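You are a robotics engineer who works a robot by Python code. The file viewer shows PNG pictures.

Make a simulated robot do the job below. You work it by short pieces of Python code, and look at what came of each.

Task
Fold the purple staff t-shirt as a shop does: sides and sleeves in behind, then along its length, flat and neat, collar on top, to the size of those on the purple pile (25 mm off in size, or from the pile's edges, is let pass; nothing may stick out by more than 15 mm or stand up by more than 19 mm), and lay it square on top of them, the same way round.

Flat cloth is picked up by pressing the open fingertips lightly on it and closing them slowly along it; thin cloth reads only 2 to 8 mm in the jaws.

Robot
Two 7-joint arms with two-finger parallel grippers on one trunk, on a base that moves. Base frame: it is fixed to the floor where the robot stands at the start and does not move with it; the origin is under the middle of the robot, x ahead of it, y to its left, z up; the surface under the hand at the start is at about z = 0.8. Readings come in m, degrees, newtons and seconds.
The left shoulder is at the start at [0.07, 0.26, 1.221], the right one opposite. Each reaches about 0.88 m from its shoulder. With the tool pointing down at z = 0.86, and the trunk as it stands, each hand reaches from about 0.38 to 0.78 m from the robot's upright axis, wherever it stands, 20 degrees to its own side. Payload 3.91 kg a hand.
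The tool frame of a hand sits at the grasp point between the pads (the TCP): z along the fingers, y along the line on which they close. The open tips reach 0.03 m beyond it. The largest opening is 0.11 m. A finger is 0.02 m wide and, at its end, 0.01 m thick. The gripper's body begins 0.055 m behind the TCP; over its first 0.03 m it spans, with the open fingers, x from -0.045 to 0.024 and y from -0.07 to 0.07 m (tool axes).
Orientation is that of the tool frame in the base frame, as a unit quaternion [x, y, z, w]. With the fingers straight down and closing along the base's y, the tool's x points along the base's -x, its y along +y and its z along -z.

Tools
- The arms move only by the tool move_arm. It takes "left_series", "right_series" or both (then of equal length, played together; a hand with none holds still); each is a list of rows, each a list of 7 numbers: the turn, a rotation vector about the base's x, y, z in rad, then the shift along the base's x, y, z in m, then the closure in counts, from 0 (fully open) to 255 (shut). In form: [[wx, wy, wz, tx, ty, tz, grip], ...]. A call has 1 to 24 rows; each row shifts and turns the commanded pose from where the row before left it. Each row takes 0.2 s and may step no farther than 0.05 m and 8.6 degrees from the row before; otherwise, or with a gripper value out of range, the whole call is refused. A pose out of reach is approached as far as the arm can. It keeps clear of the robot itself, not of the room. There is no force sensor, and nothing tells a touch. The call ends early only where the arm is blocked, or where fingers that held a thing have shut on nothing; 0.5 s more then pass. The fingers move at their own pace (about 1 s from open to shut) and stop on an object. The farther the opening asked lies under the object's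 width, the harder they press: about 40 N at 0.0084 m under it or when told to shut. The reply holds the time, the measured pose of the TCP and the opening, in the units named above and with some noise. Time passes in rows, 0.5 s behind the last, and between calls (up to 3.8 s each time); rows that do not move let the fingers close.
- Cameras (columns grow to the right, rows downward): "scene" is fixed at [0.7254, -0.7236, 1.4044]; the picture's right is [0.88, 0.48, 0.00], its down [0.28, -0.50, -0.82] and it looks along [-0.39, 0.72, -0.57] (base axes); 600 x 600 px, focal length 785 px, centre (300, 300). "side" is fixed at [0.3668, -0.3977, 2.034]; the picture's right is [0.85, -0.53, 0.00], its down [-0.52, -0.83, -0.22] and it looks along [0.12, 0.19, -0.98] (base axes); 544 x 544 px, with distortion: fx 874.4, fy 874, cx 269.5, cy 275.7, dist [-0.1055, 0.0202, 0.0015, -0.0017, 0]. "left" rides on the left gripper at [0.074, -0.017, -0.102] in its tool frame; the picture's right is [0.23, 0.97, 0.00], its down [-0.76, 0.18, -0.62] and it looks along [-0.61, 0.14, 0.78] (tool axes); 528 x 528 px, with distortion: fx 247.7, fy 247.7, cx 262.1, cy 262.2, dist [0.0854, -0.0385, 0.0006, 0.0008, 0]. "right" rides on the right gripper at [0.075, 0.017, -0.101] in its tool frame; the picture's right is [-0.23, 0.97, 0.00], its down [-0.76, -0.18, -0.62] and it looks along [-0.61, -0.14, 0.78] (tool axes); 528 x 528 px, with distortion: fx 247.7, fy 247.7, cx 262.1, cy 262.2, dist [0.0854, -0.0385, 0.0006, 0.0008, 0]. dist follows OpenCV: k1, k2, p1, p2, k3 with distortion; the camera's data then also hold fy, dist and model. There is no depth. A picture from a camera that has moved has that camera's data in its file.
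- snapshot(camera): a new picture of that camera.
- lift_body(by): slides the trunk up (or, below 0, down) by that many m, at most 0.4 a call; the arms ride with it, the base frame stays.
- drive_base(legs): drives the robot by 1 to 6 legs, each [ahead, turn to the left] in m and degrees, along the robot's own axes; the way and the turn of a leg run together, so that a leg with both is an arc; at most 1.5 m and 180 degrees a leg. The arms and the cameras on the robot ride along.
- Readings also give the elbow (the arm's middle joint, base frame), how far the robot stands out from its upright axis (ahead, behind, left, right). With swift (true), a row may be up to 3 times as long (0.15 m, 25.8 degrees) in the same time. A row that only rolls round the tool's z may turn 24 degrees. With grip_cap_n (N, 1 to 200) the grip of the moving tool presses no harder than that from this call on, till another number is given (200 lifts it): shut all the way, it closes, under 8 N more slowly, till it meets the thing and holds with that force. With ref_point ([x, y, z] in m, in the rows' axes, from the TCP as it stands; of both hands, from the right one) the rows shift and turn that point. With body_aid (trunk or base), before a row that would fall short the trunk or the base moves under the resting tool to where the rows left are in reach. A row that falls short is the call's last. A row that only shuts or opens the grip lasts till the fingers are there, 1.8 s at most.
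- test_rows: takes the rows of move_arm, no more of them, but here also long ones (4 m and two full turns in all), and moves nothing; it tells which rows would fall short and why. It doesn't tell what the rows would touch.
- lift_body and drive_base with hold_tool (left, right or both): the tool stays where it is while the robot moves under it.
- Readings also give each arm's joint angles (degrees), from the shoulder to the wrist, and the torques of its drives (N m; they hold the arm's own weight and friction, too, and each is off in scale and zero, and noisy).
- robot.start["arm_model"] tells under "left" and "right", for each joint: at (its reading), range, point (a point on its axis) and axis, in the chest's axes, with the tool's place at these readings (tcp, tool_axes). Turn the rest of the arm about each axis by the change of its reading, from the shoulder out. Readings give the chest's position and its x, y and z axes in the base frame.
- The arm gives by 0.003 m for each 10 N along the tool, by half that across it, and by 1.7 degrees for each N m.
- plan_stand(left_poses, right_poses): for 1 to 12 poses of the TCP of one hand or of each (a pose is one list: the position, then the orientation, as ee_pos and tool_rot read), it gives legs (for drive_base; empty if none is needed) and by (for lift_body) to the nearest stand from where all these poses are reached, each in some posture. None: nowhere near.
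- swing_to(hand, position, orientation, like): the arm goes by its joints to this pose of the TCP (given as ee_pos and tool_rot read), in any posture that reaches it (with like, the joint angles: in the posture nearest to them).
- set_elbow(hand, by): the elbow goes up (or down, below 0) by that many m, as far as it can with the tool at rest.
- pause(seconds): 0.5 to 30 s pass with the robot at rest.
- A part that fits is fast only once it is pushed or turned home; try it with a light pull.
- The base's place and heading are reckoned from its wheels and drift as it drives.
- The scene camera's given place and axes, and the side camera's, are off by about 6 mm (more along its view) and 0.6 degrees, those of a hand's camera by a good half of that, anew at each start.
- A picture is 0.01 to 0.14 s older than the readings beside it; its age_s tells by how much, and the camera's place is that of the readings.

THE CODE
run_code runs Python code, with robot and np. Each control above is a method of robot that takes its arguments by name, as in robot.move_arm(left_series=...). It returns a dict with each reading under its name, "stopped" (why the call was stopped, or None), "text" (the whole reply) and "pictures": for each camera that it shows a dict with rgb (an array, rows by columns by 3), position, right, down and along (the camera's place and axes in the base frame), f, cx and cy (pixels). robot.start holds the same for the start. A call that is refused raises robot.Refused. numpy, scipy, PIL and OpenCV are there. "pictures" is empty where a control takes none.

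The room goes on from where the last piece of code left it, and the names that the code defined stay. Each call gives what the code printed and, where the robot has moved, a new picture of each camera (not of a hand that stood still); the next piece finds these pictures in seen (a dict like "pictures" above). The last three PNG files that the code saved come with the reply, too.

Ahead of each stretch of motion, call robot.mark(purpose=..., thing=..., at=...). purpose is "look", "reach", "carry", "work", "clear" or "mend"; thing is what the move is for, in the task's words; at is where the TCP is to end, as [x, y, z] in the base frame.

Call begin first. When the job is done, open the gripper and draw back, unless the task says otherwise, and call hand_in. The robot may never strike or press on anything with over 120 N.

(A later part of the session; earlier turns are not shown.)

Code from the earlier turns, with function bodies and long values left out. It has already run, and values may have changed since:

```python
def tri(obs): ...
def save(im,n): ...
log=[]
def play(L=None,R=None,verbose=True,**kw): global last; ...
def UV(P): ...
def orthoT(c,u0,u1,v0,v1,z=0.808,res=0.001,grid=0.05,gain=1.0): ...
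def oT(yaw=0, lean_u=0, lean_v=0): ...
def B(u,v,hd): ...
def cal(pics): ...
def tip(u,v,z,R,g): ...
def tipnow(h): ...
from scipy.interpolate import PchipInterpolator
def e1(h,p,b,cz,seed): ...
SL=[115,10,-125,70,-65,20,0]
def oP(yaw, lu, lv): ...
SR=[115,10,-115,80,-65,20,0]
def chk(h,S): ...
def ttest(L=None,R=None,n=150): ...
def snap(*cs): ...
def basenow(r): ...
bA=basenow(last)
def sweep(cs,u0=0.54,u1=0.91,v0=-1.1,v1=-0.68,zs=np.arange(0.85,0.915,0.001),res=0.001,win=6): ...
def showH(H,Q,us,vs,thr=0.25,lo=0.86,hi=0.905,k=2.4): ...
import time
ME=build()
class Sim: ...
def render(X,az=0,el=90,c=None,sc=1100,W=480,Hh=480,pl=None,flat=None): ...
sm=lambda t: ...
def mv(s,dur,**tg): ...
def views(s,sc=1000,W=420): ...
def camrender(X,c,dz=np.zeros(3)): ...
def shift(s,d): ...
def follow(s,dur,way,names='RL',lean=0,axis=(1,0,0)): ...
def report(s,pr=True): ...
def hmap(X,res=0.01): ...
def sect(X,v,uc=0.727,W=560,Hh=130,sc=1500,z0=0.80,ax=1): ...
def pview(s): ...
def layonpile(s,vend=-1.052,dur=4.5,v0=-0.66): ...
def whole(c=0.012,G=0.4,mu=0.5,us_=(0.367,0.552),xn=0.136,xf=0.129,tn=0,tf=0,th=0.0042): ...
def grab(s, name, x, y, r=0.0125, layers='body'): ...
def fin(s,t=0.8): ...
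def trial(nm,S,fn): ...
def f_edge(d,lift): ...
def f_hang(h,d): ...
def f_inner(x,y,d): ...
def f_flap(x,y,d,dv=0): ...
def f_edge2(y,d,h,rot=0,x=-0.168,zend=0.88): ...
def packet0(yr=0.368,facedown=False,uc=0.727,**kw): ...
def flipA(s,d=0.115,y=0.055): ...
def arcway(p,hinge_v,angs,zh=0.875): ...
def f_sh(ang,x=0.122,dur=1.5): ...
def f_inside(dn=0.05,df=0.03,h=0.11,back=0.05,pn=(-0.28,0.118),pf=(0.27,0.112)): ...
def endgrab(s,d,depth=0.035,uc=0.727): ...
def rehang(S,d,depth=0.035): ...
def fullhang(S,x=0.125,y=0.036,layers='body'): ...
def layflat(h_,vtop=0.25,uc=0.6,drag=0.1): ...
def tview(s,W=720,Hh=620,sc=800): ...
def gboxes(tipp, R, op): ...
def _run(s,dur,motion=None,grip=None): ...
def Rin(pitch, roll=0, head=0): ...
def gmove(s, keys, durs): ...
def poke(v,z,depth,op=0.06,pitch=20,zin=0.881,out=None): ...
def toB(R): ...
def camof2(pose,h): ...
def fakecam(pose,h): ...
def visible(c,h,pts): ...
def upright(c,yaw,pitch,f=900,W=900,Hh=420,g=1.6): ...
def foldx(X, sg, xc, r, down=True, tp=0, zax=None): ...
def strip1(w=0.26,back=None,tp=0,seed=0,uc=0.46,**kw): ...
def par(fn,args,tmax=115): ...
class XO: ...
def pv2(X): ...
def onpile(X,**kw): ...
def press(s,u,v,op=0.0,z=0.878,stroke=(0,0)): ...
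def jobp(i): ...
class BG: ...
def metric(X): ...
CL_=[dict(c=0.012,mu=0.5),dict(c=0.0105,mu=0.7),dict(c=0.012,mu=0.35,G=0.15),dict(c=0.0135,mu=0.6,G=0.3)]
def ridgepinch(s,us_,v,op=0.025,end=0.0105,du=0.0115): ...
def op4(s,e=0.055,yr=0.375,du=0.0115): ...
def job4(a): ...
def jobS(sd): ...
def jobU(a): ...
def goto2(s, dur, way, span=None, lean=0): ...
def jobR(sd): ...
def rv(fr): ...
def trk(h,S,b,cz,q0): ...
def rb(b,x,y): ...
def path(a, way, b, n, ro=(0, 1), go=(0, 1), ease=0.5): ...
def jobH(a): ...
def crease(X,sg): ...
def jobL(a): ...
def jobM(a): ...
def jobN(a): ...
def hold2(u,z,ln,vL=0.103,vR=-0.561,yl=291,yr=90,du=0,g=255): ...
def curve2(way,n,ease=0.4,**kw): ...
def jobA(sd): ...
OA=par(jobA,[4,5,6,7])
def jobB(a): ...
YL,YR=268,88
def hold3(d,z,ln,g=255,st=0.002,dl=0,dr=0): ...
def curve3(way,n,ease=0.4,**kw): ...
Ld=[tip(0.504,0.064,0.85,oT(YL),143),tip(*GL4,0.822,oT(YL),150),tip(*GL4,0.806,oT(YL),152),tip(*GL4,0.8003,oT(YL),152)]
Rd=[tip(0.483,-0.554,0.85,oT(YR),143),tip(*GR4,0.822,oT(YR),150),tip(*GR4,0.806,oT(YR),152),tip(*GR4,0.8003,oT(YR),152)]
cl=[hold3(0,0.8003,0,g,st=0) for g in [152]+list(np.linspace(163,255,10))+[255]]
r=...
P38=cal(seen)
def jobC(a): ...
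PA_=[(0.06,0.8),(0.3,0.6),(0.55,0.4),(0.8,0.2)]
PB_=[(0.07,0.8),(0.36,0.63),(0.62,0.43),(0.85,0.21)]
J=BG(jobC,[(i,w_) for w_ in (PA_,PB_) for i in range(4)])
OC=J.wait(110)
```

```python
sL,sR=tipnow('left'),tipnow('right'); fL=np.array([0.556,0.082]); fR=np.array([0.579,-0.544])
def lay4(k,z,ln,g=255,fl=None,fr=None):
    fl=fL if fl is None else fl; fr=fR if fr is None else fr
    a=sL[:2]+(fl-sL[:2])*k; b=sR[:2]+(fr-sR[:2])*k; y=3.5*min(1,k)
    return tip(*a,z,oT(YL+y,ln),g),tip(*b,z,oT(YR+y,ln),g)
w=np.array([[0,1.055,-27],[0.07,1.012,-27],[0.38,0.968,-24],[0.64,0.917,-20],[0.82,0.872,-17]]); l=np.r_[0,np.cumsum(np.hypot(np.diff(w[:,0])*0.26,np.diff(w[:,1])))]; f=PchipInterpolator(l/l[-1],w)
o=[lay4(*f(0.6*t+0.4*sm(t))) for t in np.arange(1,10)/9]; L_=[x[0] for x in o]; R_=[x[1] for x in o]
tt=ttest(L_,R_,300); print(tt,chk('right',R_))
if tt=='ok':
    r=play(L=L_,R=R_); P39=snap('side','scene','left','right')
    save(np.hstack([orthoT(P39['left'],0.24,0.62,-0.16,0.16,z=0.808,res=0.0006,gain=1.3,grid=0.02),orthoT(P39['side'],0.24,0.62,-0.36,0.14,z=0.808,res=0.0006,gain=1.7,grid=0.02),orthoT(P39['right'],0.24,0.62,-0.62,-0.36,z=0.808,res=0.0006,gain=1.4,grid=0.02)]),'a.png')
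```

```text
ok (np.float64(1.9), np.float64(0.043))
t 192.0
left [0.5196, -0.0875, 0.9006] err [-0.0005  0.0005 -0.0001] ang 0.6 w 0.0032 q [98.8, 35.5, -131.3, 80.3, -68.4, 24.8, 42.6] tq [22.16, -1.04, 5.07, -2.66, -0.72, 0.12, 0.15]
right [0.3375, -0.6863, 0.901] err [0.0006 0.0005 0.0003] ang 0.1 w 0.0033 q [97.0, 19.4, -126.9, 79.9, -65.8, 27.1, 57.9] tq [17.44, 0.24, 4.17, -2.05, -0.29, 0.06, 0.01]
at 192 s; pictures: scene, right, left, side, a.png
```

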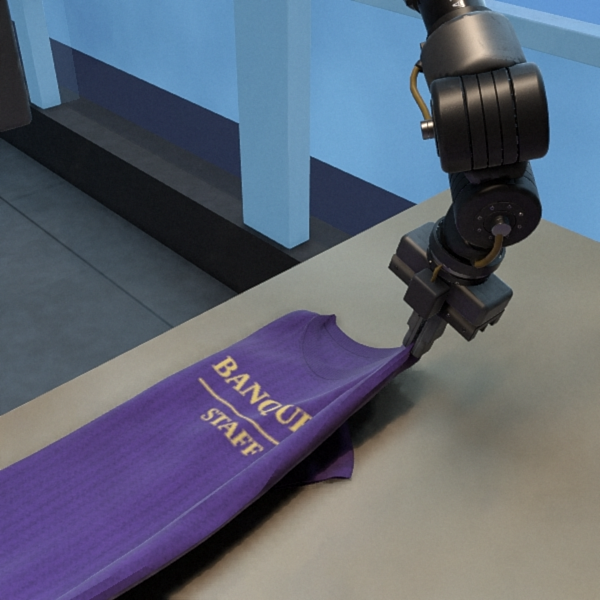

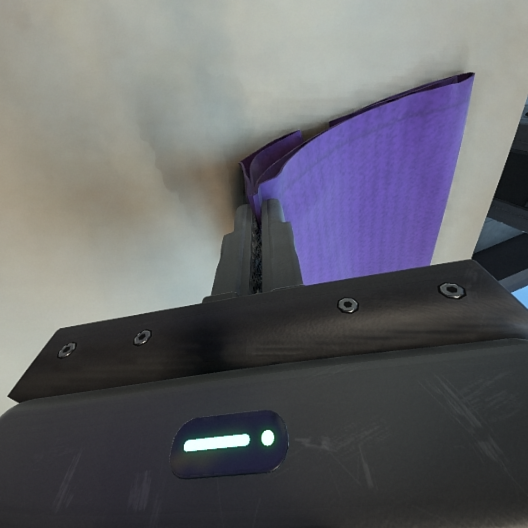

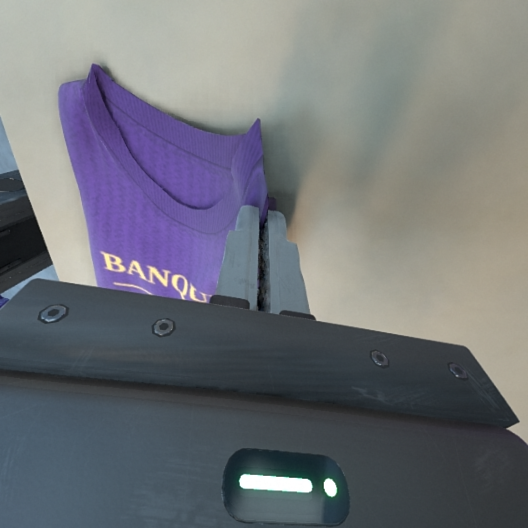

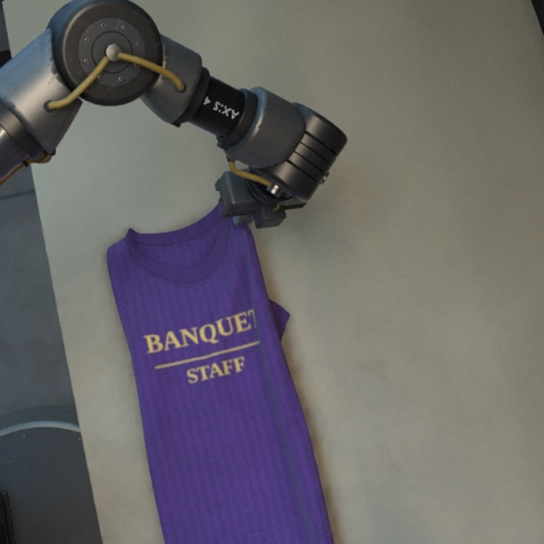

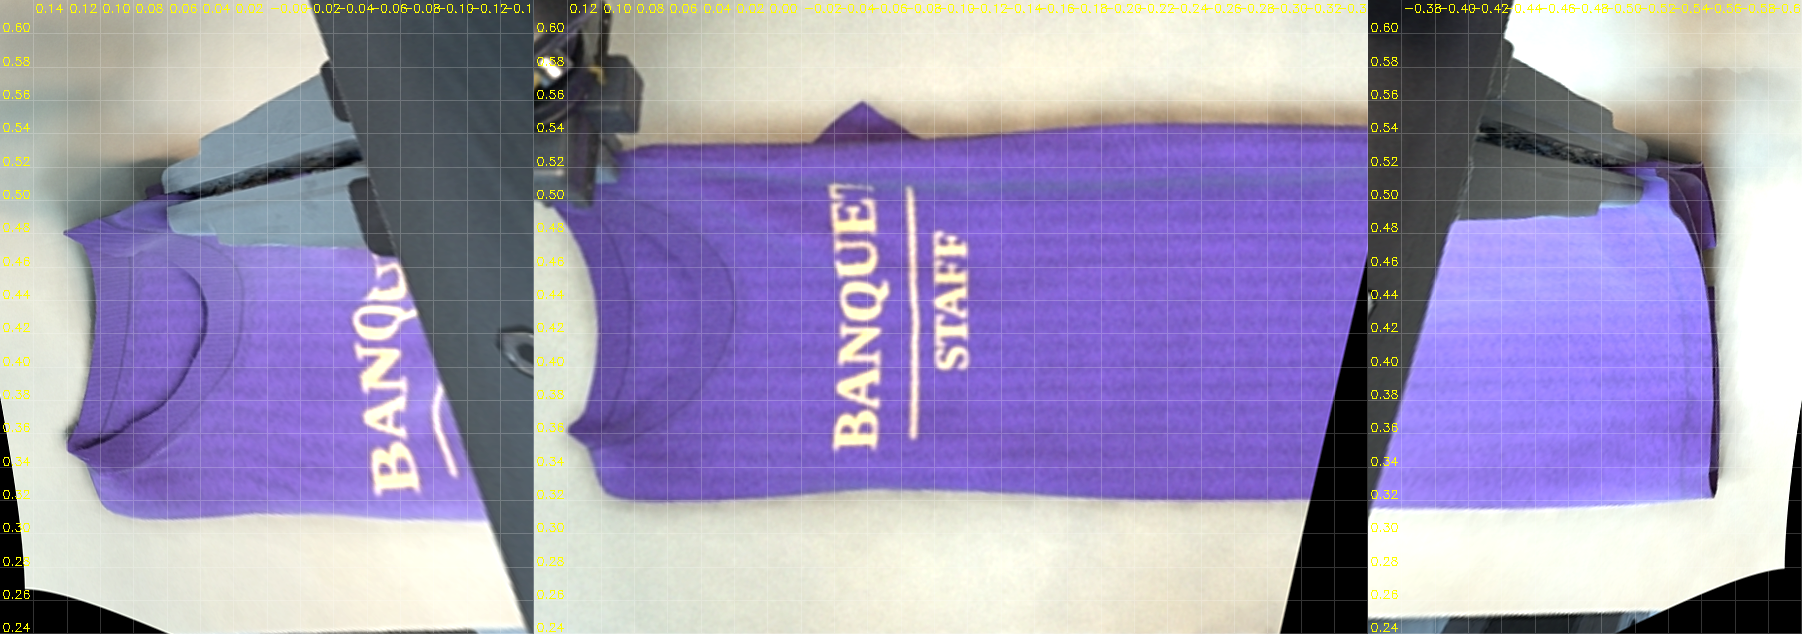

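```python
print(bA,[ (np.round(UV(np.array(l_['left_ee_pos'])),3).tolist(),np.round(basenow(l_),2).tolist()) for l_ in log if abs(UV(np.array(l_['left_ee_pos']))[1]+0.08)<0.01 and l_['left_ee_pos'][2]<0.85][:1])
qL,qR=log[-1]['left_joint angles'],log[-1]['right_joint angles']
sdL=[100,10,-125,90,-65,10,0]; sdR=[100,0,-115,100,-65,0,0]
for ub in (0.009,-0.06):
  for hd in (-5,5,12,20):
    for ll,lr in ((-10,12),(0,22)):
        b=(ub,-0.305,hd)
        print(ub,hd,ll,lr,trk('left',[tip(0.515,-0.237,z,oP(181.5,ll,0),139) for z in (0.803,1.27)],b,1.248,sdL)[:2],trk('right',[tip(0.388,-0.237,z,oP(181.5,lr,0),139) for z in (0.803,1.27)],b,1.248,sdR)[:2])
```

```text
[ 0.19054895 -0.79394294 -7.83707928] [([0.552, -0.081, 0.835], [-0.0, 0.0, -17.65])]
0.009 -5 -10 12 (0.0, [25, 23, 13, 62, 15, 43, 153]) (0.0001, [22, 3, 35, 52, 8, 71, 155])
0.009 -5 0 22 (0.0, [25, 30, 25, 52, 13, 59, 162]) (0.0129, [21, 3, 34, 45, 3, 80, 149])
0.009 5 -10 12 (0.0001, [25, 9, 6, 65, 23, 33, 153]) (0.0, [22, 8, 28, 41, 13, 71, 141])
0.009 5 0 22 (0.0, [26, 17, 23, 65, 15, 53, 154]) (0.0001, [19, 3, 24, 36, 7, 79, 129])
0.009 12 -10 12 (0.0008, [25, 3, 3, 52, 22, 28, 148]) (0.0, [21, 13, 25, 35, 14, 71, 133])
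0.009 12 0 22 (0.0, [26, 7, 19, 63, 19, 46, 150]) (0.0, [18, 5, 20, 31, 9, 78, 119])
0.009 20 -10 12 (0.0322, [26, 3, 3, 41, 3, 28, 127]) (0.0, [19, 18, 22, 28, 14, 70, 123])
0.009 20 0 22 (0.016, [21, 3, 12, 43, 3, 42, 128]) (0.0, [16, 8, 16, 24, 9, 76, 108])
-0.06 -5 -10 12 (0.0185, [32, 16, 3, 58, 6, 38, 134]) (0.0, [24, 4, 32, 64, 12, 69, 168])
-0.06 -5 0 22 (0.0, [28, 21, 10, 66, 14, 51, 148]) (0.0, [24, 3, 33, 57, 11, 82, 161])
-0.06 5 -10 12 (0.0344, [32, 5, 3, 37, 27, 34, 147]) (0.0, [24, 13, 29, 52, 13, 71, 156])
-0.06 5 0 22 (0.002, [31, 6, 3, 51, 21, 38, 144]) (0.0, [22, 9, 26, 46, 12, 81, 146])
-0.06 12 -10 12 (0.044, [32, 3, 3, 40, 28, 31, 144]) (0.0, [23, 19, 27, 44, 13, 72, 148])
-0.06 12 0 22 (0.0164, [29, 3, 3, 35, 18, 38, 135]) (0.0, [21, 14, 22, 39, 13, 81, 137])
-0.06 20 -10 12 (0.0742, [33, 3, 3, 39, 13, 27, 127]) (0.0, [21, 27, 24, 36, 13, 72, 140])
-0.06 20 0 22 (0.0519, [27, 3, 3, 32, 7, 40, 113]) (0.0, [18, 19, 19, 31, 12, 80, 127])
at 192 s; pictures: none, as the robot has not moved
```

```python
WPp=[(-0.65,1.215,0),(-0.73,1.105,3),(-0.835,1.027,7),(-0.95,0.94,11),(-1.045,0.867,14)]
def okp(b,cz,ll,lr,ix):
    e=[]
    for i in ix:
        v,z,lv=WPp[i]; a=e1('left',tip(0.785,v,z,oP(180,ll,lv),255),B(*b),cz,SL)[0]; c=e1('right',tip(0.659,v,z,oP(180,lr,lv),255),B(*b),cz,SR)[0]; e.append((round(a*1000),round(c*1000)))
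    return e
print(np.round(UV(oP(180,0,14).apply([0,0,1])),2))
t0=time.time()
for ll,lr in ((-5,17),(3,25)):
  for bb in ((0.19,-0.79),(0.19,-0.70),(0.14,-0.75)):
    for hd in (-5,-15,-25,-35,-45):
        print(ll,lr,bb,hd,okp((*bb,hd),1.248,ll,lr,range(5)))
print(time.time()-t0)
```

```text
[ 0.    0.24 -0.97]
-5 17 (0.19, -0.79) -5 [(0, 26), (0, 0), (1, 0), (82, 0), (157, 0)]
-5 17 (0.19, -0.79) -15 [(0, 68), (0, 6), (0, 0), (28, 0), (105, 0)]
-5 17 (0.19, -0.79) -25 [(0, 109), (0, 54), (0, 0), (0, 0), (52, 0)]
-5 17 (0.19, -0.79) -35 [(35, 148), (0, 101), (0, 19), (0, 0), (16, 0)]
-5 17 (0.19, -0.79) -45 [(112, 181), (11, 146), (0, 70), (0, 0), (0, 0)]
-5 17 (0.19, -0.7) -5 [(0, 0), (0, 0), (53, 0), (139, 0), (218, 0)]
-5 17 (0.19, -0.7) -15 [(0, 5), (0, 0), (0, 0), (86, 0), (166, 0)]
-5 17 (0.19, -0.7) -25 [(0, 47), (0, 0), (0, 0), (33, 0), (110, 0)]
-5 17 (0.19, -0.7) -35 [(0, 88), (0, 37), (0, 0), (0, 0), (68, 0)]
-5 17 (0.19, -0.7) -45 [(39, 126), (0, 85), (0, 13), (0, 0), (33, 0)]
-5 17 (0.14, -0.75) -5 [(17, 10), (6, 0), (45, 0), (127, 0), (202, 0)]
-5 17 (0.14, -0.75) -15 [(0, 55), (0, 0), (7, 0), (72, 0), (149, 0)]
-5 17 (0.14, -0.75) -25 [(0, 100), (0, 39), (0, 0), (33, 0), (97, 0)]
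-5 17 (0.14, -0.75) -35 [(23, 143), (0, 90), (0, 13), (0, 0), (62, 0)]
-5 17 (0.14, -0.75) -45 [(94, 184), (0, 141), (0, 68), (0, 3), (28, 0)]
3 25 (0.19, -0.79) -5 [(0, 23), (0, 0), (0, 0), (67, 0), (144, 0)]
3 25 (0.19, -0.79) -15 [(0, 64), (0, 6), (0, 0), (15, 0), (93, 0)]
3 25 (0.19, -0.79) -25 [(0, 103), (0, 51), (0, 0), (0, 0), (42, 0)]
3 25 (0.19, -0.79) -35 [(22, 140), (0, 95), (0, 12), (0, 0), (1, 0)]
3 25 (0.19, -0.79) -45 [(106, 171), (6, 138), (0, 59), (0, 0), (0, 0)]
3 25 (0.19, -0.7) -5 [(0, 0), (0, 0), (38, 0), (127, 0), (207, 0)]
3 25 (0.19, -0.7) -15 [(0, 0), (0, 0), (0, 0), (75, 0), (151, 0)]
3 25 (0.19, -0.7) -25 [(0, 39), (0, 0), (0, 0), (22, 0), (104, 0)]
3 25 (0.19, -0.7) -35 [(0, 78), (0, 29), (0, 0), (0, 0), (55, 0)]
3 25 (0.19, -0.7) -45 [(29, 114), (0, 74), (0, 0), (0, 0), (20, 0)]
3 25 (0.14, -0.75) -5 [(0, 1), (0, 0), (30, 0), (112, 0), (186, 0)]
3 25 (0.14, -0.75) -15 [(0, 46), (0, 0), (0, 0), (60, 0), (137, 0)]
3 25 (0.14, -0.75) -25 [(0, 90), (0, 31), (0, 0), (13, 0), (84, 0)]
3 25 (0.14, -0.75) -35 [(3, 133), (0, 80), (0, 0), (0, 0), (46, 0)]
3 25 (0.14, -0.75) -45 [(86, 172), (0, 129), (0, 51), (0, 0), (11, 0)]
4.185995101928711
at 192 s; pictures: none, as the robot has not moved
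```

```python
o=[lay4(0.88,0.853,-16),lay4(0.95,0.83,-15),lay4(1.0,0.814,-14),lay4(1.005,0.811,-14,205),lay4(1.015,0.817,-14,200),lay4(1.04,0.84,-13,190),lay4(1.05,0.875,-11,170)]
L_=[x[0] for x in o]; R_=[x[1] for x in o]
r=play(L=L_,R=R_); P40=snap('side','scene','left','right')
save(np.hstack([orthoT(P40['left'],0.27,0.65,-0.12,0.16,z=0.808,res=0.0006,gain=1.3,grid=0.02),orthoT(P40['side'],0.27,0.65,-0.36,0.14,z=0.808,res=0.0006,gain=1.7,grid=0.02),orthoT(P40['right'],0.27,0.65,-0.62,-0.36,z=0.808,res=0.0006,gain=1.4,grid=0.02)]),'a.png')
H,Q,us,vs,vol=sweep([P40['side'],P40['scene']],0.29,0.62,-0.33,0.14,zs=np.arange(0.798,0.835,0.001),win=9)
save(showH(H,Q,us,vs,thr=0.15,lo=0.80,hi=0.835,k=1.6),'b.png')
```

```text
t 194.9
left [0.5699, -0.1024, 0.9047] err [-0.0006  0.0006  0.0003] ang 0.3 w 0.0363 q [96.8, 33.4, -126.9, 70.6, -69.2, 22.7, 38.1] tq [23.41, -0.23, 5.42, -2.89, -0.61, 0.2, 0.06]
right [0.3973, -0.7044, 0.9039] err [ 0.0005  0.0005 -0.0005] ang 0.3 w 0.0363 q [94.9, 15.3, -124.7, 65.2, -68.5, 26.3, 48.5] tq [17.97, -0.09, 4.07, -3.3, -0.27, -0.03, 0.15]
at 195 s; pictures: scene, right, left, side, a.png, b.png
```

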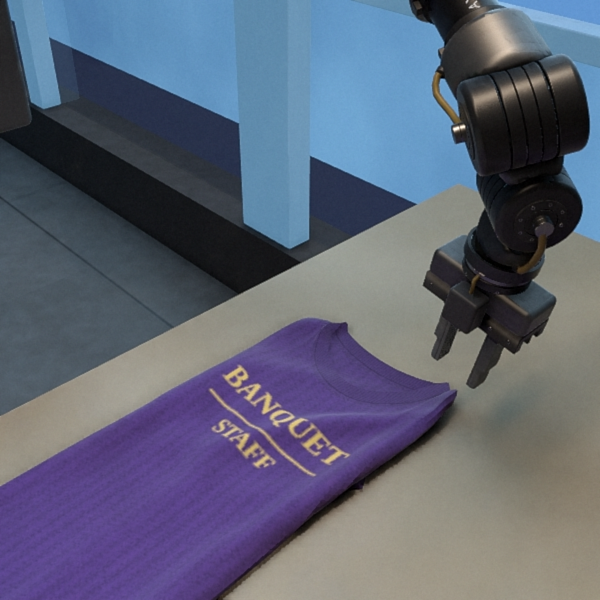

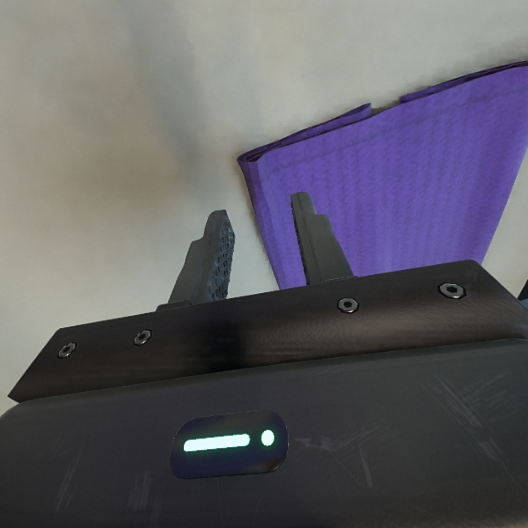

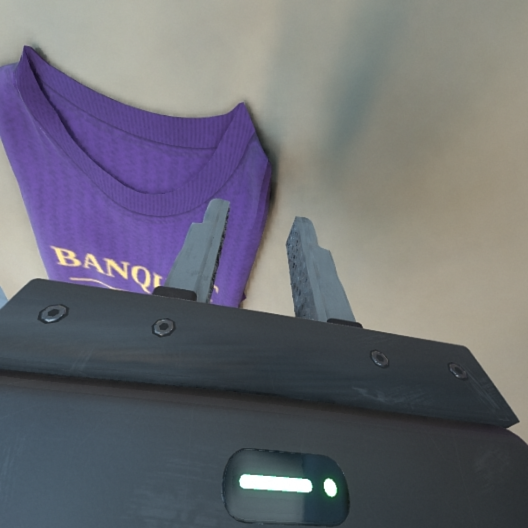

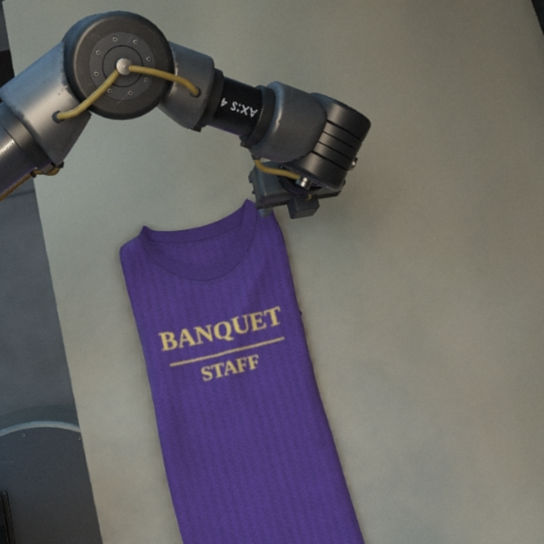

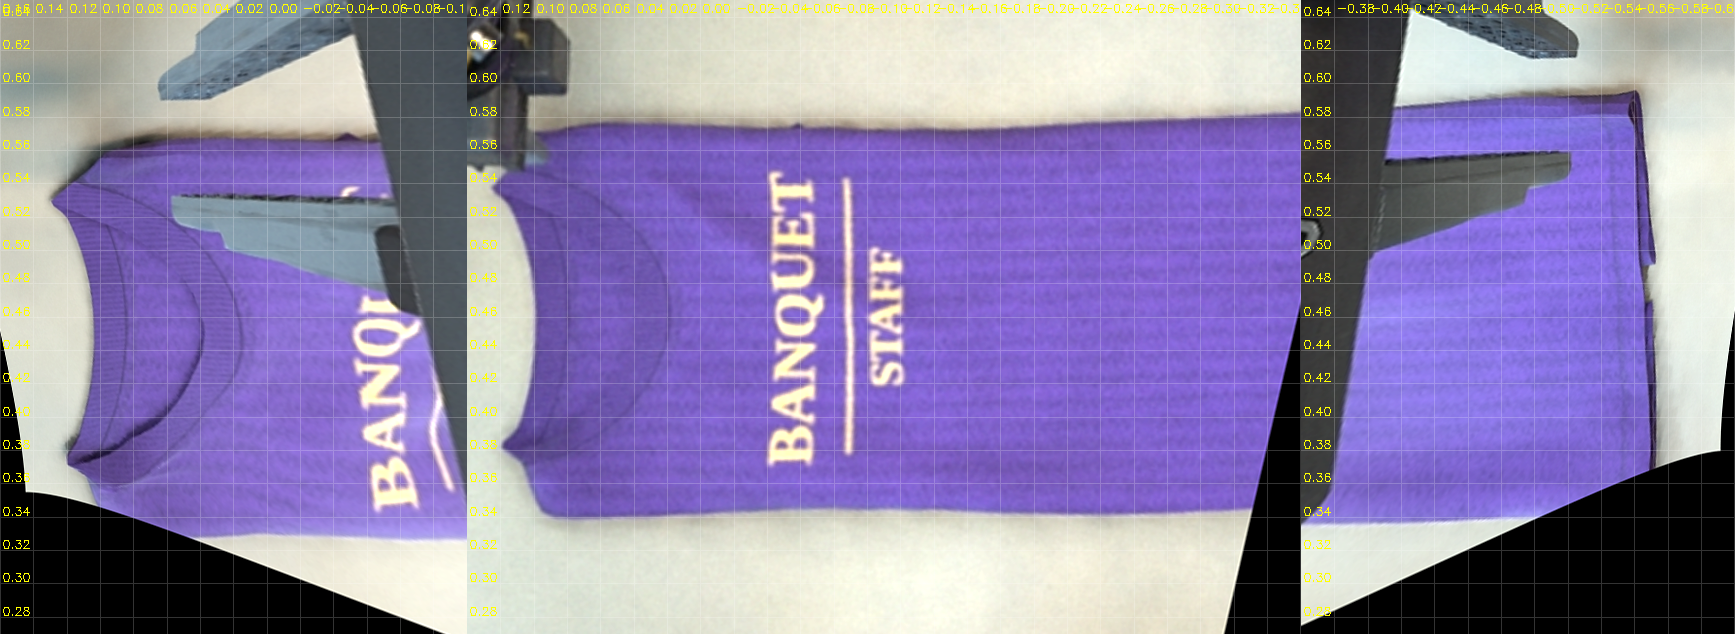

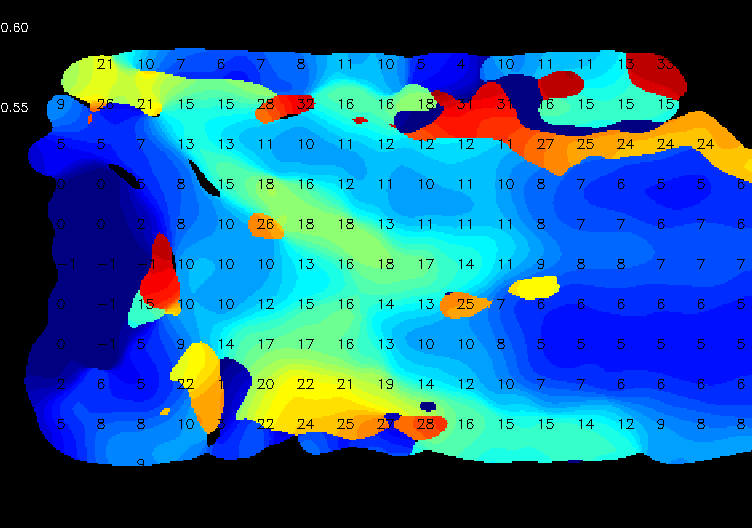

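```python
def jobD(a):
    j,i,way=a; s=Sim(OC[j][1],Ls=22.,**CL_[i]); s.run(0.1); c0=crease(s.X,-1)
    grab(s,'L',0.108,0.05,layers='every'); grab(s,'R',0.108,0.684,layers='every'); u=(s.pins['L'][2][0][0]+s.pins['R'][2][0][0])/2
    goto2(s,1.0,[[u-0.012,0.87],[u-0.025,0.8+way[0][1]]],span=0.636); goto2(s,0.6,[[u+way[0][0],0.8+way[0][1]]]); s.run(0.2); c1=crease(s.X,-1)
    goto2(s,1.1,[[u+a_,0.8+b_] for a_,b_ in way[1:]]); fin(s,0.4)
    return '%d near %s -> %s far %s zmax %.3f'%(i,c0,crease(s.X,-1),crease(s.X,1),s.X[:,2].max()),s.X,None
D1=[(-0.02,0.125),(0.03,0.075),(0.075,0.03),(0.09,0.013)]; D2=[(0.0,0.125),(0.05,0.075),(0.095,0.03),(0.11,0.013)]
J=BG(jobD,[(4+i,i,w_) for w_ in (D1,D2) for i in (0,1,3,2)]); OD=J.wait(110)
for o in OD: print(o[0])
save(np.vstack([np.hstack([render(o[1],0,e_,None,480,360,170) for o in OD[:4]]) for e_ in (90,-90)]),'a.png')
```

```text
8 of 8
0 near [126, 124, 126, 126, 126, 126, 126] -> [151, 151, 151, 150, 150, 150, 150] far [126, 126, 124, 124, 127, 127, 126] zmax 0.813
1 near [114, 111, 113, 113, 114, 115, 114] -> [126, 124, 124, 124, 125, 126, 126] far [126, 127, 126, 126, 126, 126, 127] zmax 0.819
3 near [120, 118, 118, 118, 119, 121, 121] -> [138, 138, 138, 138, 138, 138, 137] far [126, 126, 124, 124, 127, 126, 126] zmax 0.814
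2 near [135, 133, 132, 130, 129, 129, 128] -> [176, 177, 176, 174, 173, 170, 167] far [126, 126, 123, 123, 125, 127, 127] zmax 0.814
0 near [126, 124, 126, 126, 126, 126, 126] -> [152, 152, 152, 151, 151, 150, 149] far [126, 126, 124, 125, 127, 127, 126] zmax 0.814
1 near [114, 111, 113, 113, 114, 115, 114] -> [126, 126, 126, 127, 127, 126, 125] far [126, 127, 126, 126, 127, 126, 127] zmax 0.819
3 near [120, 118, 118, 118, 119, 121, 121] -> [149, 149, 148, 149, 149, 150, 150] far [126, 126, 124, 124, 126, 126, 126] zmax 0.815
2 near [135, 133, 132, 130, 129, 129, 128] -> [178, 187, 185, 182, 180, 177, 174] far [126, 125, 123, 123, 125, 127, 127] zmax 0.814
at 195 s; pictures: a.png
```

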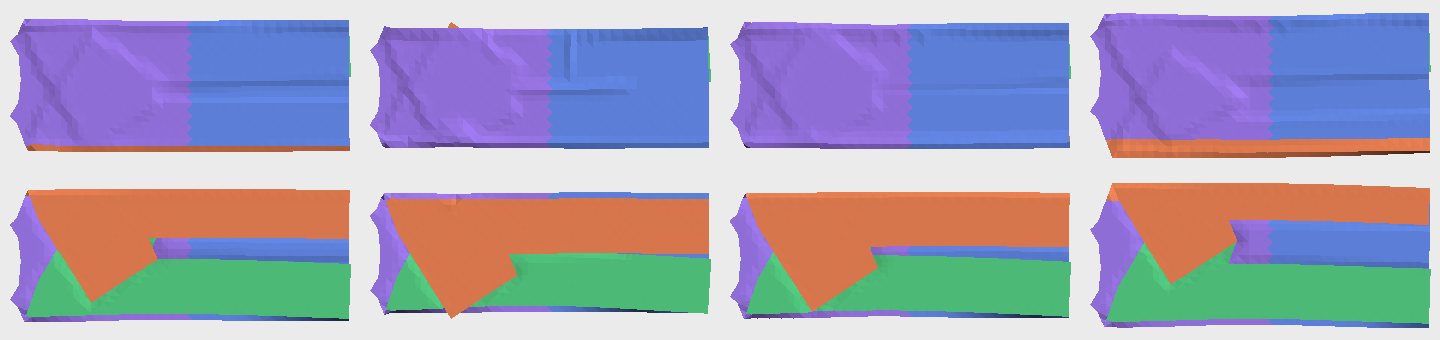

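```python
GL4=(0.551,0.074); GR4=(0.5765,-0.535); YL,YR=272,92
sk=np.radians(2.2); dA=np.array([np.cos(sk),np.sin(sk)]); dB=np.array([-np.sin(sk),np.cos(sk)])
dn=[hold3(0.008,0.852,-8,158,st=0),hold3(0.002,0.826,-5,153,st=0),hold3(0,0.809,-4,153,st=0),hold3(0,0.8008,-4,153,st=0)]
cl=[hold3(0,0.8008,-4,g,st=0) for g in [153]+list(np.linspace(164,255,9))+[255]]
robot.mark(purpose='mend',thing='the purple t-shirt: draw its far fold outward, as the strip is too narrow',at=[float(x) for x in dn[-1][1][0]])
r=play(L=[c[0] for c in dn+cl],R=[c[1] for c in dn+cl]); P41=snap('left','right')
if not r['stopped'] and 0.002<r['left_width']<0.012 and 0.002<r['right_width']<0.012:
    Lu,Ru=curve3([[0,0.8008,-4],[-0.008,0.86,-8],[-0.03,0.925,-14]],6)
    r=play(L=Lu,R=Ru); P42=snap('side','scene','left','right')
    save(np.hstack([orthoT(P42['left'],0.27,0.62,-0.12,0.16,z=0.808,res=0.0006,gain=1.3,grid=0.02),orthoT(P42['side'],0.27,0.62,-0.36,0.14,z=0.808,res=0.0006,gain=1.7,grid=0.02),orthoT(P42['right'],0.27,0.62,-0.62,-0.36,z=0.806,res=0.0006,gain=1.4,grid=0.02)]),'a.png')
```

```text
t 204.6
left [0.5467, -0.1033, 0.8338] err [-0.0015  0.0011  0.0031] ang 0.3 w 0.0051 q [89.0, 38.4, -123.3, 79.2, -59.5, 8.2, 44.3] tq [20.09, 0.83, 4.73, -2.23, -0.12, -0.47, 0.05]
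right [0.3803, -0.6892, 0.8334] err [0.0002 0.0011 0.0027] ang 0.3 w 0.004 q [87.8, 19.2, -121.6, 74.2, -60.5, 9.6, 54.9] tq [14.24, -0.51, 3.53, -0.83, 0.03, 0.01, 0.09]
t 207.0
left [0.5253, -0.0947, 0.9548] err [0.0005 0.001  0.0007] ang 0.3 w 0.005 q [103.8, 38.7, -125.4, 85.1, -74.6, 22.9, 44.8] tq [21.16, -2.41, 5.75, -3.26, -0.77, 0.17, 0.04]
right [0.3559, -0.6845, 0.9533] err [ 0.0002  0.001  -0.0008] ang 0.2 w 0.0039 q [100.4, 20.8, -119.7, 80.9, -73.2, 25.4, 55.7] tq [17.05, -0.23, 4.57, -2.73, -0.24, 0.06, 0.07]
at 208 s; pictures: scene, right, left, side, a.png
```

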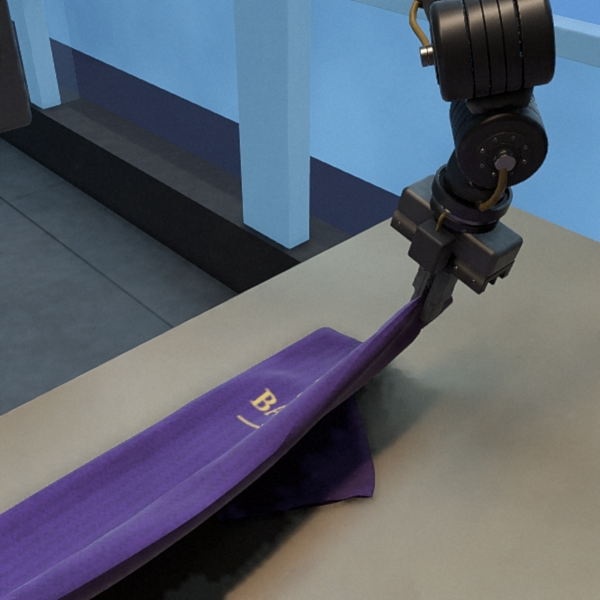

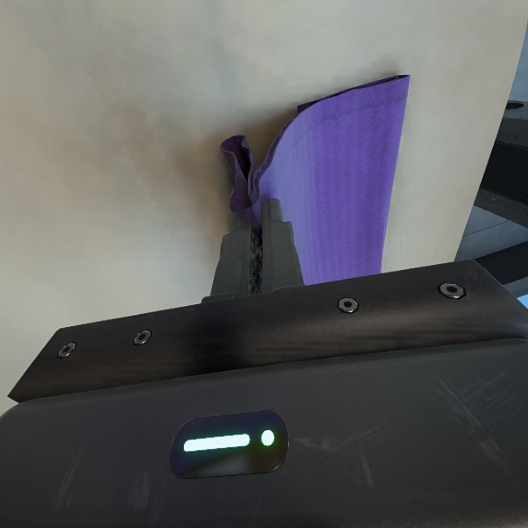

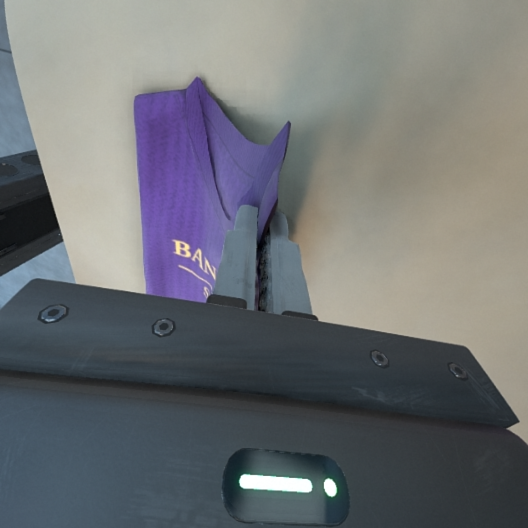

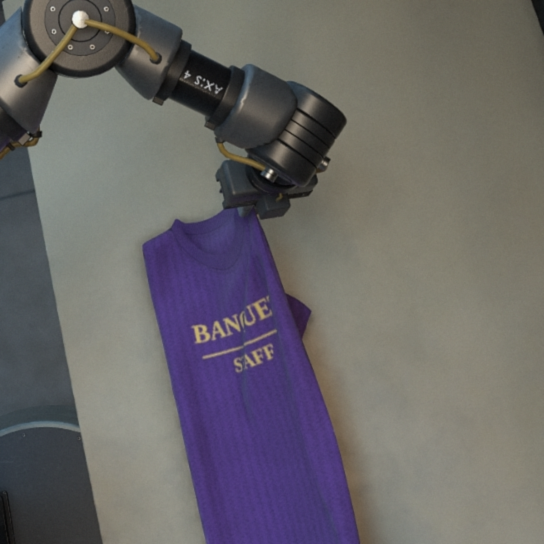

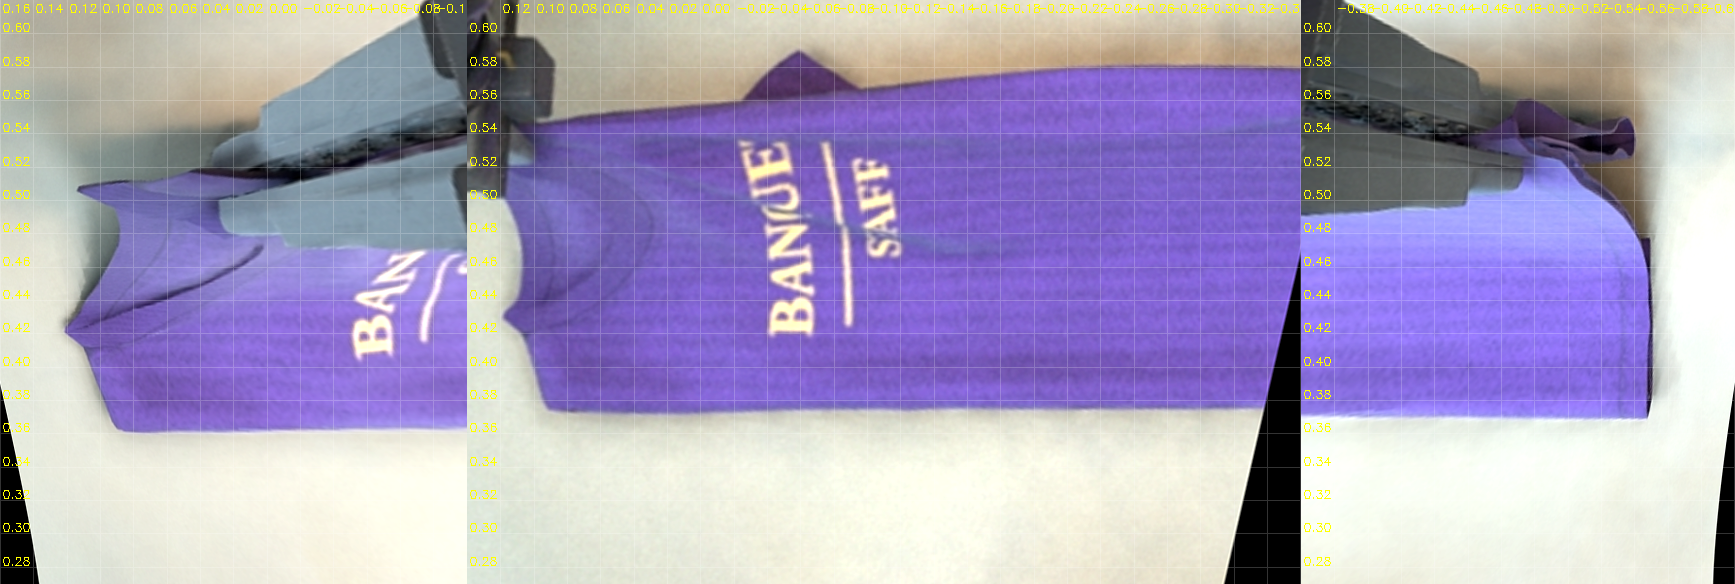

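```python
Lu,Ru=curve3([[-0.03,0.925,-14],[-0.018,0.897,-16],[0.022,0.862,-19],[0.06,0.83,-22],[0.082,0.815,-24]],7,ease=0.3)
rel_=[hold3(0.084,0.812,-24,205),hold3(0.092,0.818,-24,200),hold3(0.104,0.84,-21,190),hold3(0.108,0.875,-15,170)]
L_=Lu+[x[0] for x in rel_]; R_=Ru+[x[1] for x in rel_]
tt=ttest(L_,R_,300); print(tt,chk('right',R_))
if tt=='ok':
    robot.mark(purpose='work',thing='the purple t-shirt: lay its far fold down',at=[float(x) for x in Ru[-1][0]])
    r=play(L=L_,R=R_); P43=snap('side','scene','left','right')
    save(np.hstack([orthoT(P43['left'],0.36,0.72,-0.12,0.16,z=0.808,res=0.0006,gain=1.3,grid=0.02),orthoT(P43['side'],0.36,0.72,-0.36,0.14,z=0.808,res=0.0006,gain=1.7,grid=0.02),orthoT(P43['right'],0.36,0.72,-0.62,-0.36,z=0.808,res=0.0006,gain=1.4,grid=0.02)]),'a.png')
```

```text
left hand would fall short: row 5, 6, 7, 9 (row 5: joint 3 at its end (1 is at the shoulder); short by 0.011 m and 1.0 degrees; another posture of the arm reaches the last pose; with body_aid the robot looks for a place from which the rows are in reach)
right hand would fall short: row 5, 6, 7, 9 (r (np.float64(6.0), np.float64(0.036))
at 208 s; pictures: scene, side
```

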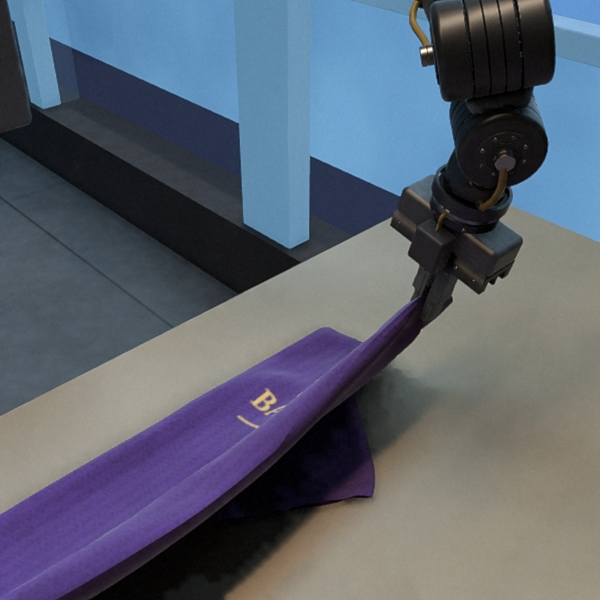

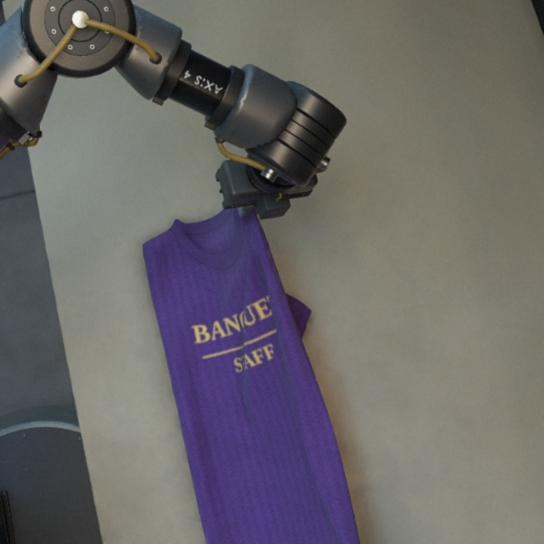

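```python
Lu,Ru=curve3([[-0.03,0.925,-14],[-0.018,0.897,-14],[0.022,0.862,-14],[0.06,0.83,-13],[0.08,0.815,-12]],7,ease=0.3)
rel_=[hold3(0.086,0.812,-12,205),hold3(0.096,0.818,-11,190),hold3(0.106,0.84,-8,180),hold3(0.106,0.875,-4,170)]
L_=Lu+[x[0] for x in rel_]; R_=Ru+[x[1] for x in rel_]
tt=ttest(L_,R_,300); print(tt,chk('right',R_))
if tt=='ok':
    robot.mark(purpose='work',thing='the purple t-shirt: lay its far fold down',at=[float(x) for x in Ru[-1][0]])
    r=play(L=L_,R=R_); P43=snap('side','scene','left','right')
    save(np.hstack([orthoT(P43['left'],0.36,0.72,-0.12,0.16,z=0.808,res=0.0006,gain=1.3,grid=0.02),orthoT(P43['side'],0.36,0.72,-0.36,0.14,z=0.808,res=0.0006,gain=1.7,grid=0.02),orthoT(P43['right'],0.36,0.72,-0.62,-0.36,z=0.808,res=0.0006,gain=1.4,grid=0.02)]),'a.png')
```

```text
left hand would fall short: row 8, 9 (row 8: joint 3 at its end (1 is at the shoulder); short by 0.004 m and 0.0 degrees; another posture of the arm reaches the last pose; with body_aid the robot looks for a place from which the rows are in reach)
right hand would fall short: row 7, 8, 9 (row 7: joi (np.float64(4.0), np.float64(0.035))
at 208 s; pictures: scene, side
```

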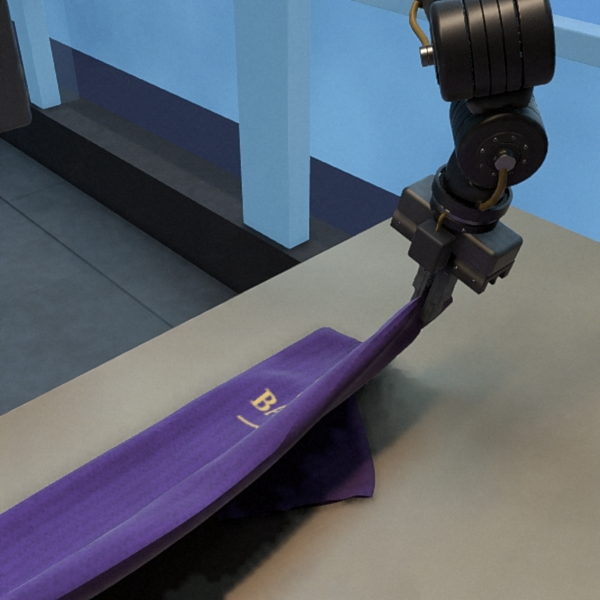

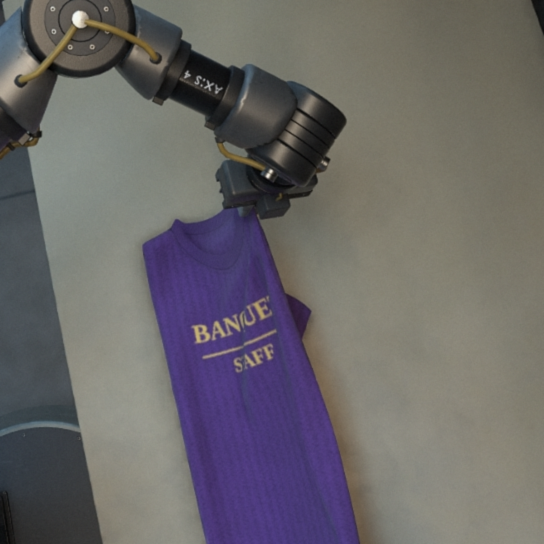

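```python
Lu,Ru=curve3([[-0.03,0.925,-14],[-0.018,0.897,-13],[0.022,0.862,-10],[0.06,0.83,-6],[0.08,0.815,-4]],7,ease=0.3)
rel_=[hold3(0.086,0.812,-3,205),hold3(0.096,0.818,-1,190),hold3(0.106,0.84,1,180),hold3(0.106,0.875,2,170)]
L_=Lu+[x[0] for x in rel_]; R_=Ru+[x[1] for x in rel_]
tt=ttest(L_,R_,400); print(tt,chk('right',R_))
if tt=='ok':
    robot.mark(purpose='work',thing='the purple t-shirt: lay its far fold down',at=[float(x) for x in Ru[-1][0]])
    r=play(L=L_,R=R_); P43=snap('side','scene','left','right')
    save(np.hstack([orthoT(P43['left'],0.36,0.72,-0.12,0.16,z=0.808,res=0.0006,gain=1.3,grid=0.02),orthoT(P43['side'],0.36,0.72,-0.36,0.14,z=0.808,res=0.0006,gain=1.7,grid=0.02),orthoT(P43['right'],0.36,0.72,-0.62,-0.36,z=0.808,res=0.0006,gain=1.4,grid=0.02)]),'a.png')
```

```text
ok (np.float64(2.1), np.float64(0.035))
t 210.9
left [0.647, -0.1304, 0.9064] err [-0.0005  0.0006  0.0014] ang 0.3 w 0.0365 q [94.4, 29.7, -124.6, 58.4, -61.7, 18.5, 34.9] tq [23.69, -0.06, 5.22, -3.73, 0.03, -0.14, 0.08]
right [0.4787, -0.7195, 0.9051] err [0.0003 0.0013 0.0001] ang 0.2 w 0.0366 q [92.5, 9.8, -124.7, 49.7, -62.6, 22.1, 42.7] tq [18.06, -0.31, 3.78, -5.03, -0.05, -0.06, 0.09]
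at 211 s; pictures: scene, right, left, side, a.png
```

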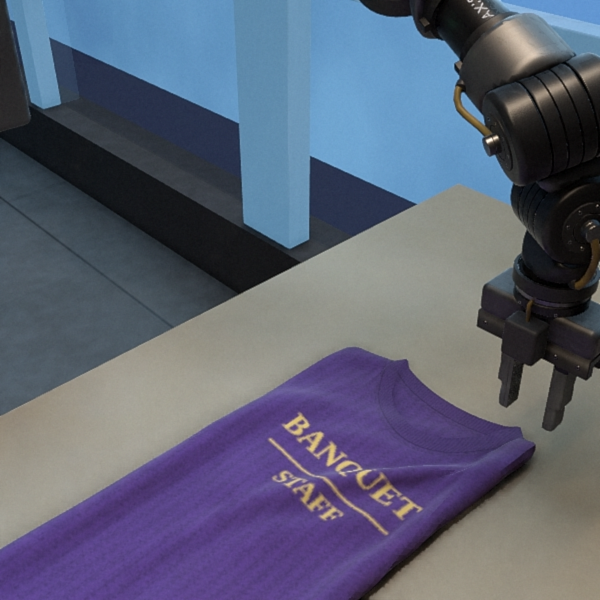

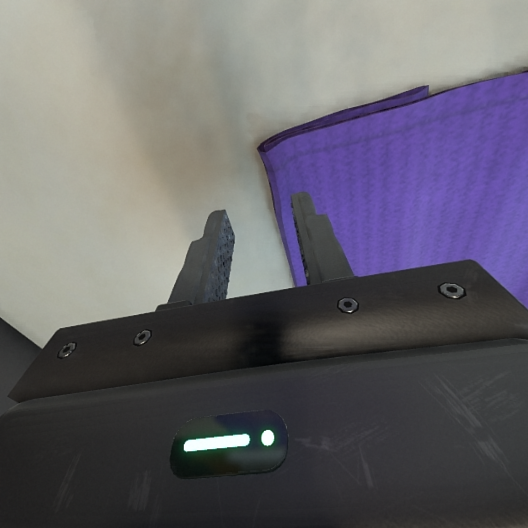

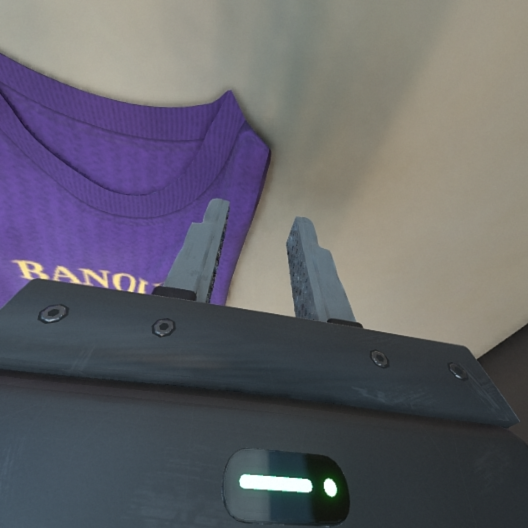

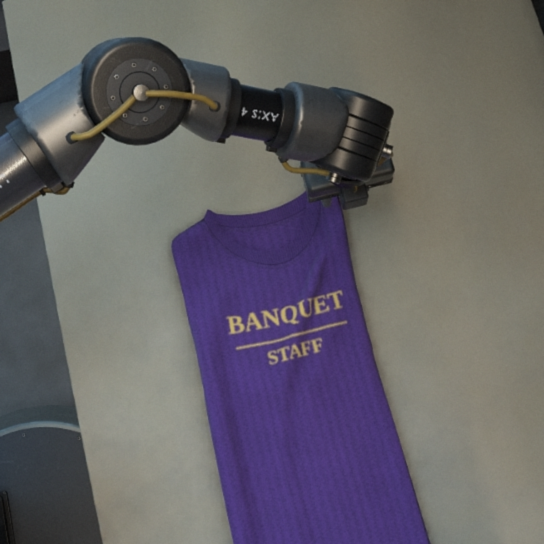

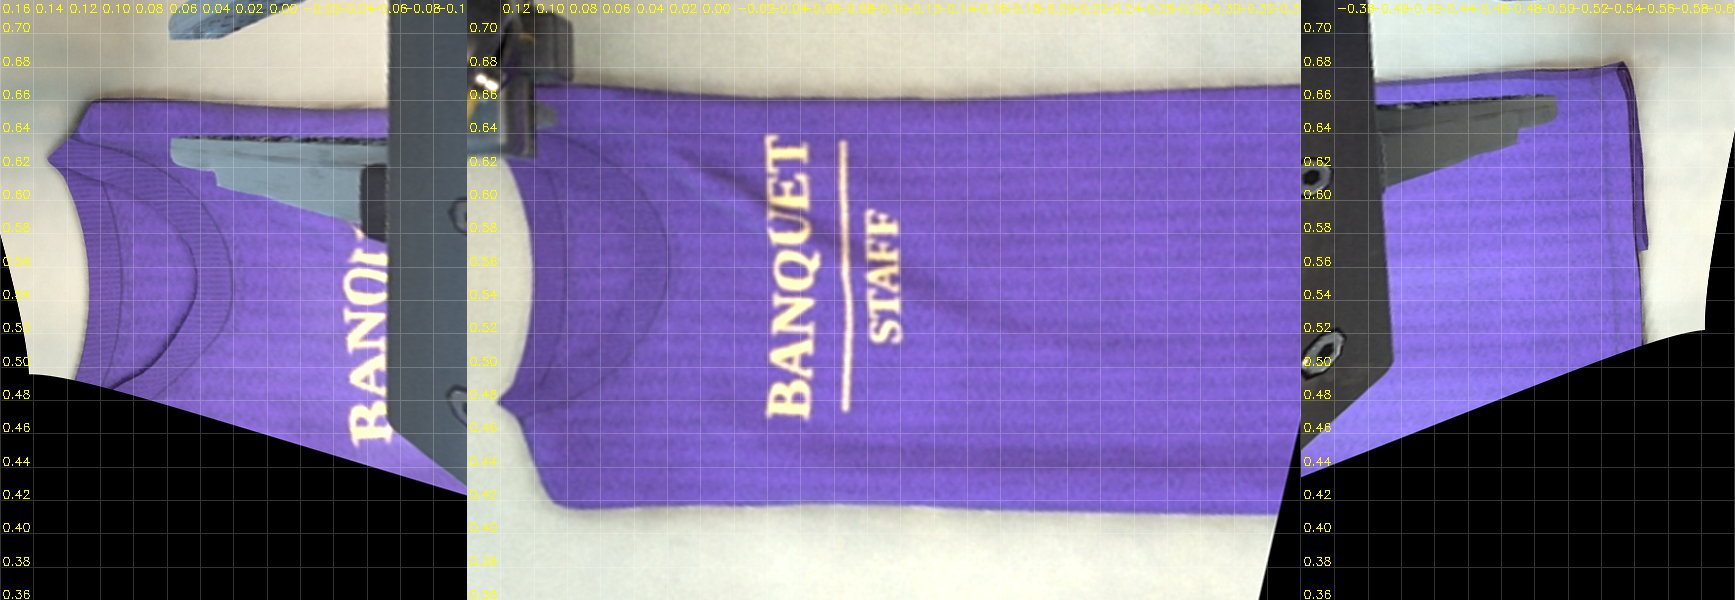

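```python
b3=basenow(log[-1]); print(b3)
for hd,ub in ((b3[2],b3[0]),(6,b3[0]),(10,b3[0]),(10,0.06),(14,0.06)):
    for ll,lr in ((-9,13),(-4,18)):
        b=(ub,b3[1],hd)
        print(round(hd),round(ub,2),ll,lr,trk('left',[tip(0.599,-0.214,z,oP(181,ll,0),139) for z in (0.803,1.0,1.27)],b,1.248,sdL)[:2],trk('right',[tip(0.475,-0.216,z,oP(181,lr,0),139) for z in (0.803,1.0,1.27)],b,1.248,sdR)[:2])
```

```text
[ 0.00898427 -0.30548156 -0.32302877]
0 0.01 -9 13 (0.0303, [33, 14, 3, 48, 10, 39, 134]) (0.0, [24, 5, 31, 51, 14, 68, 154])
0 0.01 -4 18 (0.013, [33, 13, 3, 52, 8, 41, 132]) (0.0, [23, 5, 31, 47, 13, 74, 150])
6 0.01 -9 13 (0.041, [33, 4, 3, 30, 17, 36, 141]) (0.0, [24, 11, 29, 43, 15, 70, 148])
6 0.01 -4 18 (0.0241, [33, 8, 3, 43, 17, 38, 141]) (0.0, [23, 10, 28, 40, 14, 76, 143])
10 0.01 -9 13 (0.0471, [33, 3, 3, 35, 31, 34, 145]) (0.0, [23, 15, 28, 38, 15, 71, 143])
10 0.01 -4 18 (0.0306, [33, 3, 3, 37, 20, 36, 145]) (0.0, [22, 13, 26, 35, 15, 76, 139])
10 0.06 -9 13 (0.0161, [29, 5, 3, 48, 16, 31, 144]) (0.0, [21, 12, 27, 30, 15, 71, 133])
10 0.06 -4 18 (0.0002, [28, 5, 3, 56, 17, 34, 148]) (0.0, [20, 9, 25, 28, 13, 75, 128])
14 0.06 -9 13 (0.0211, [28, 3, 3, 40, 14, 30, 136]) (0.0, [20, 15, 26, 26, 15, 71, 128])
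14 0.06 -4 18 (0.0069, [27, 3, 3, 48, 16, 34, 144]) (0.0, [19, 12, 24, 24, 14, 75, 123])
at 211 s; pictures: none, as the robot has not moved
```

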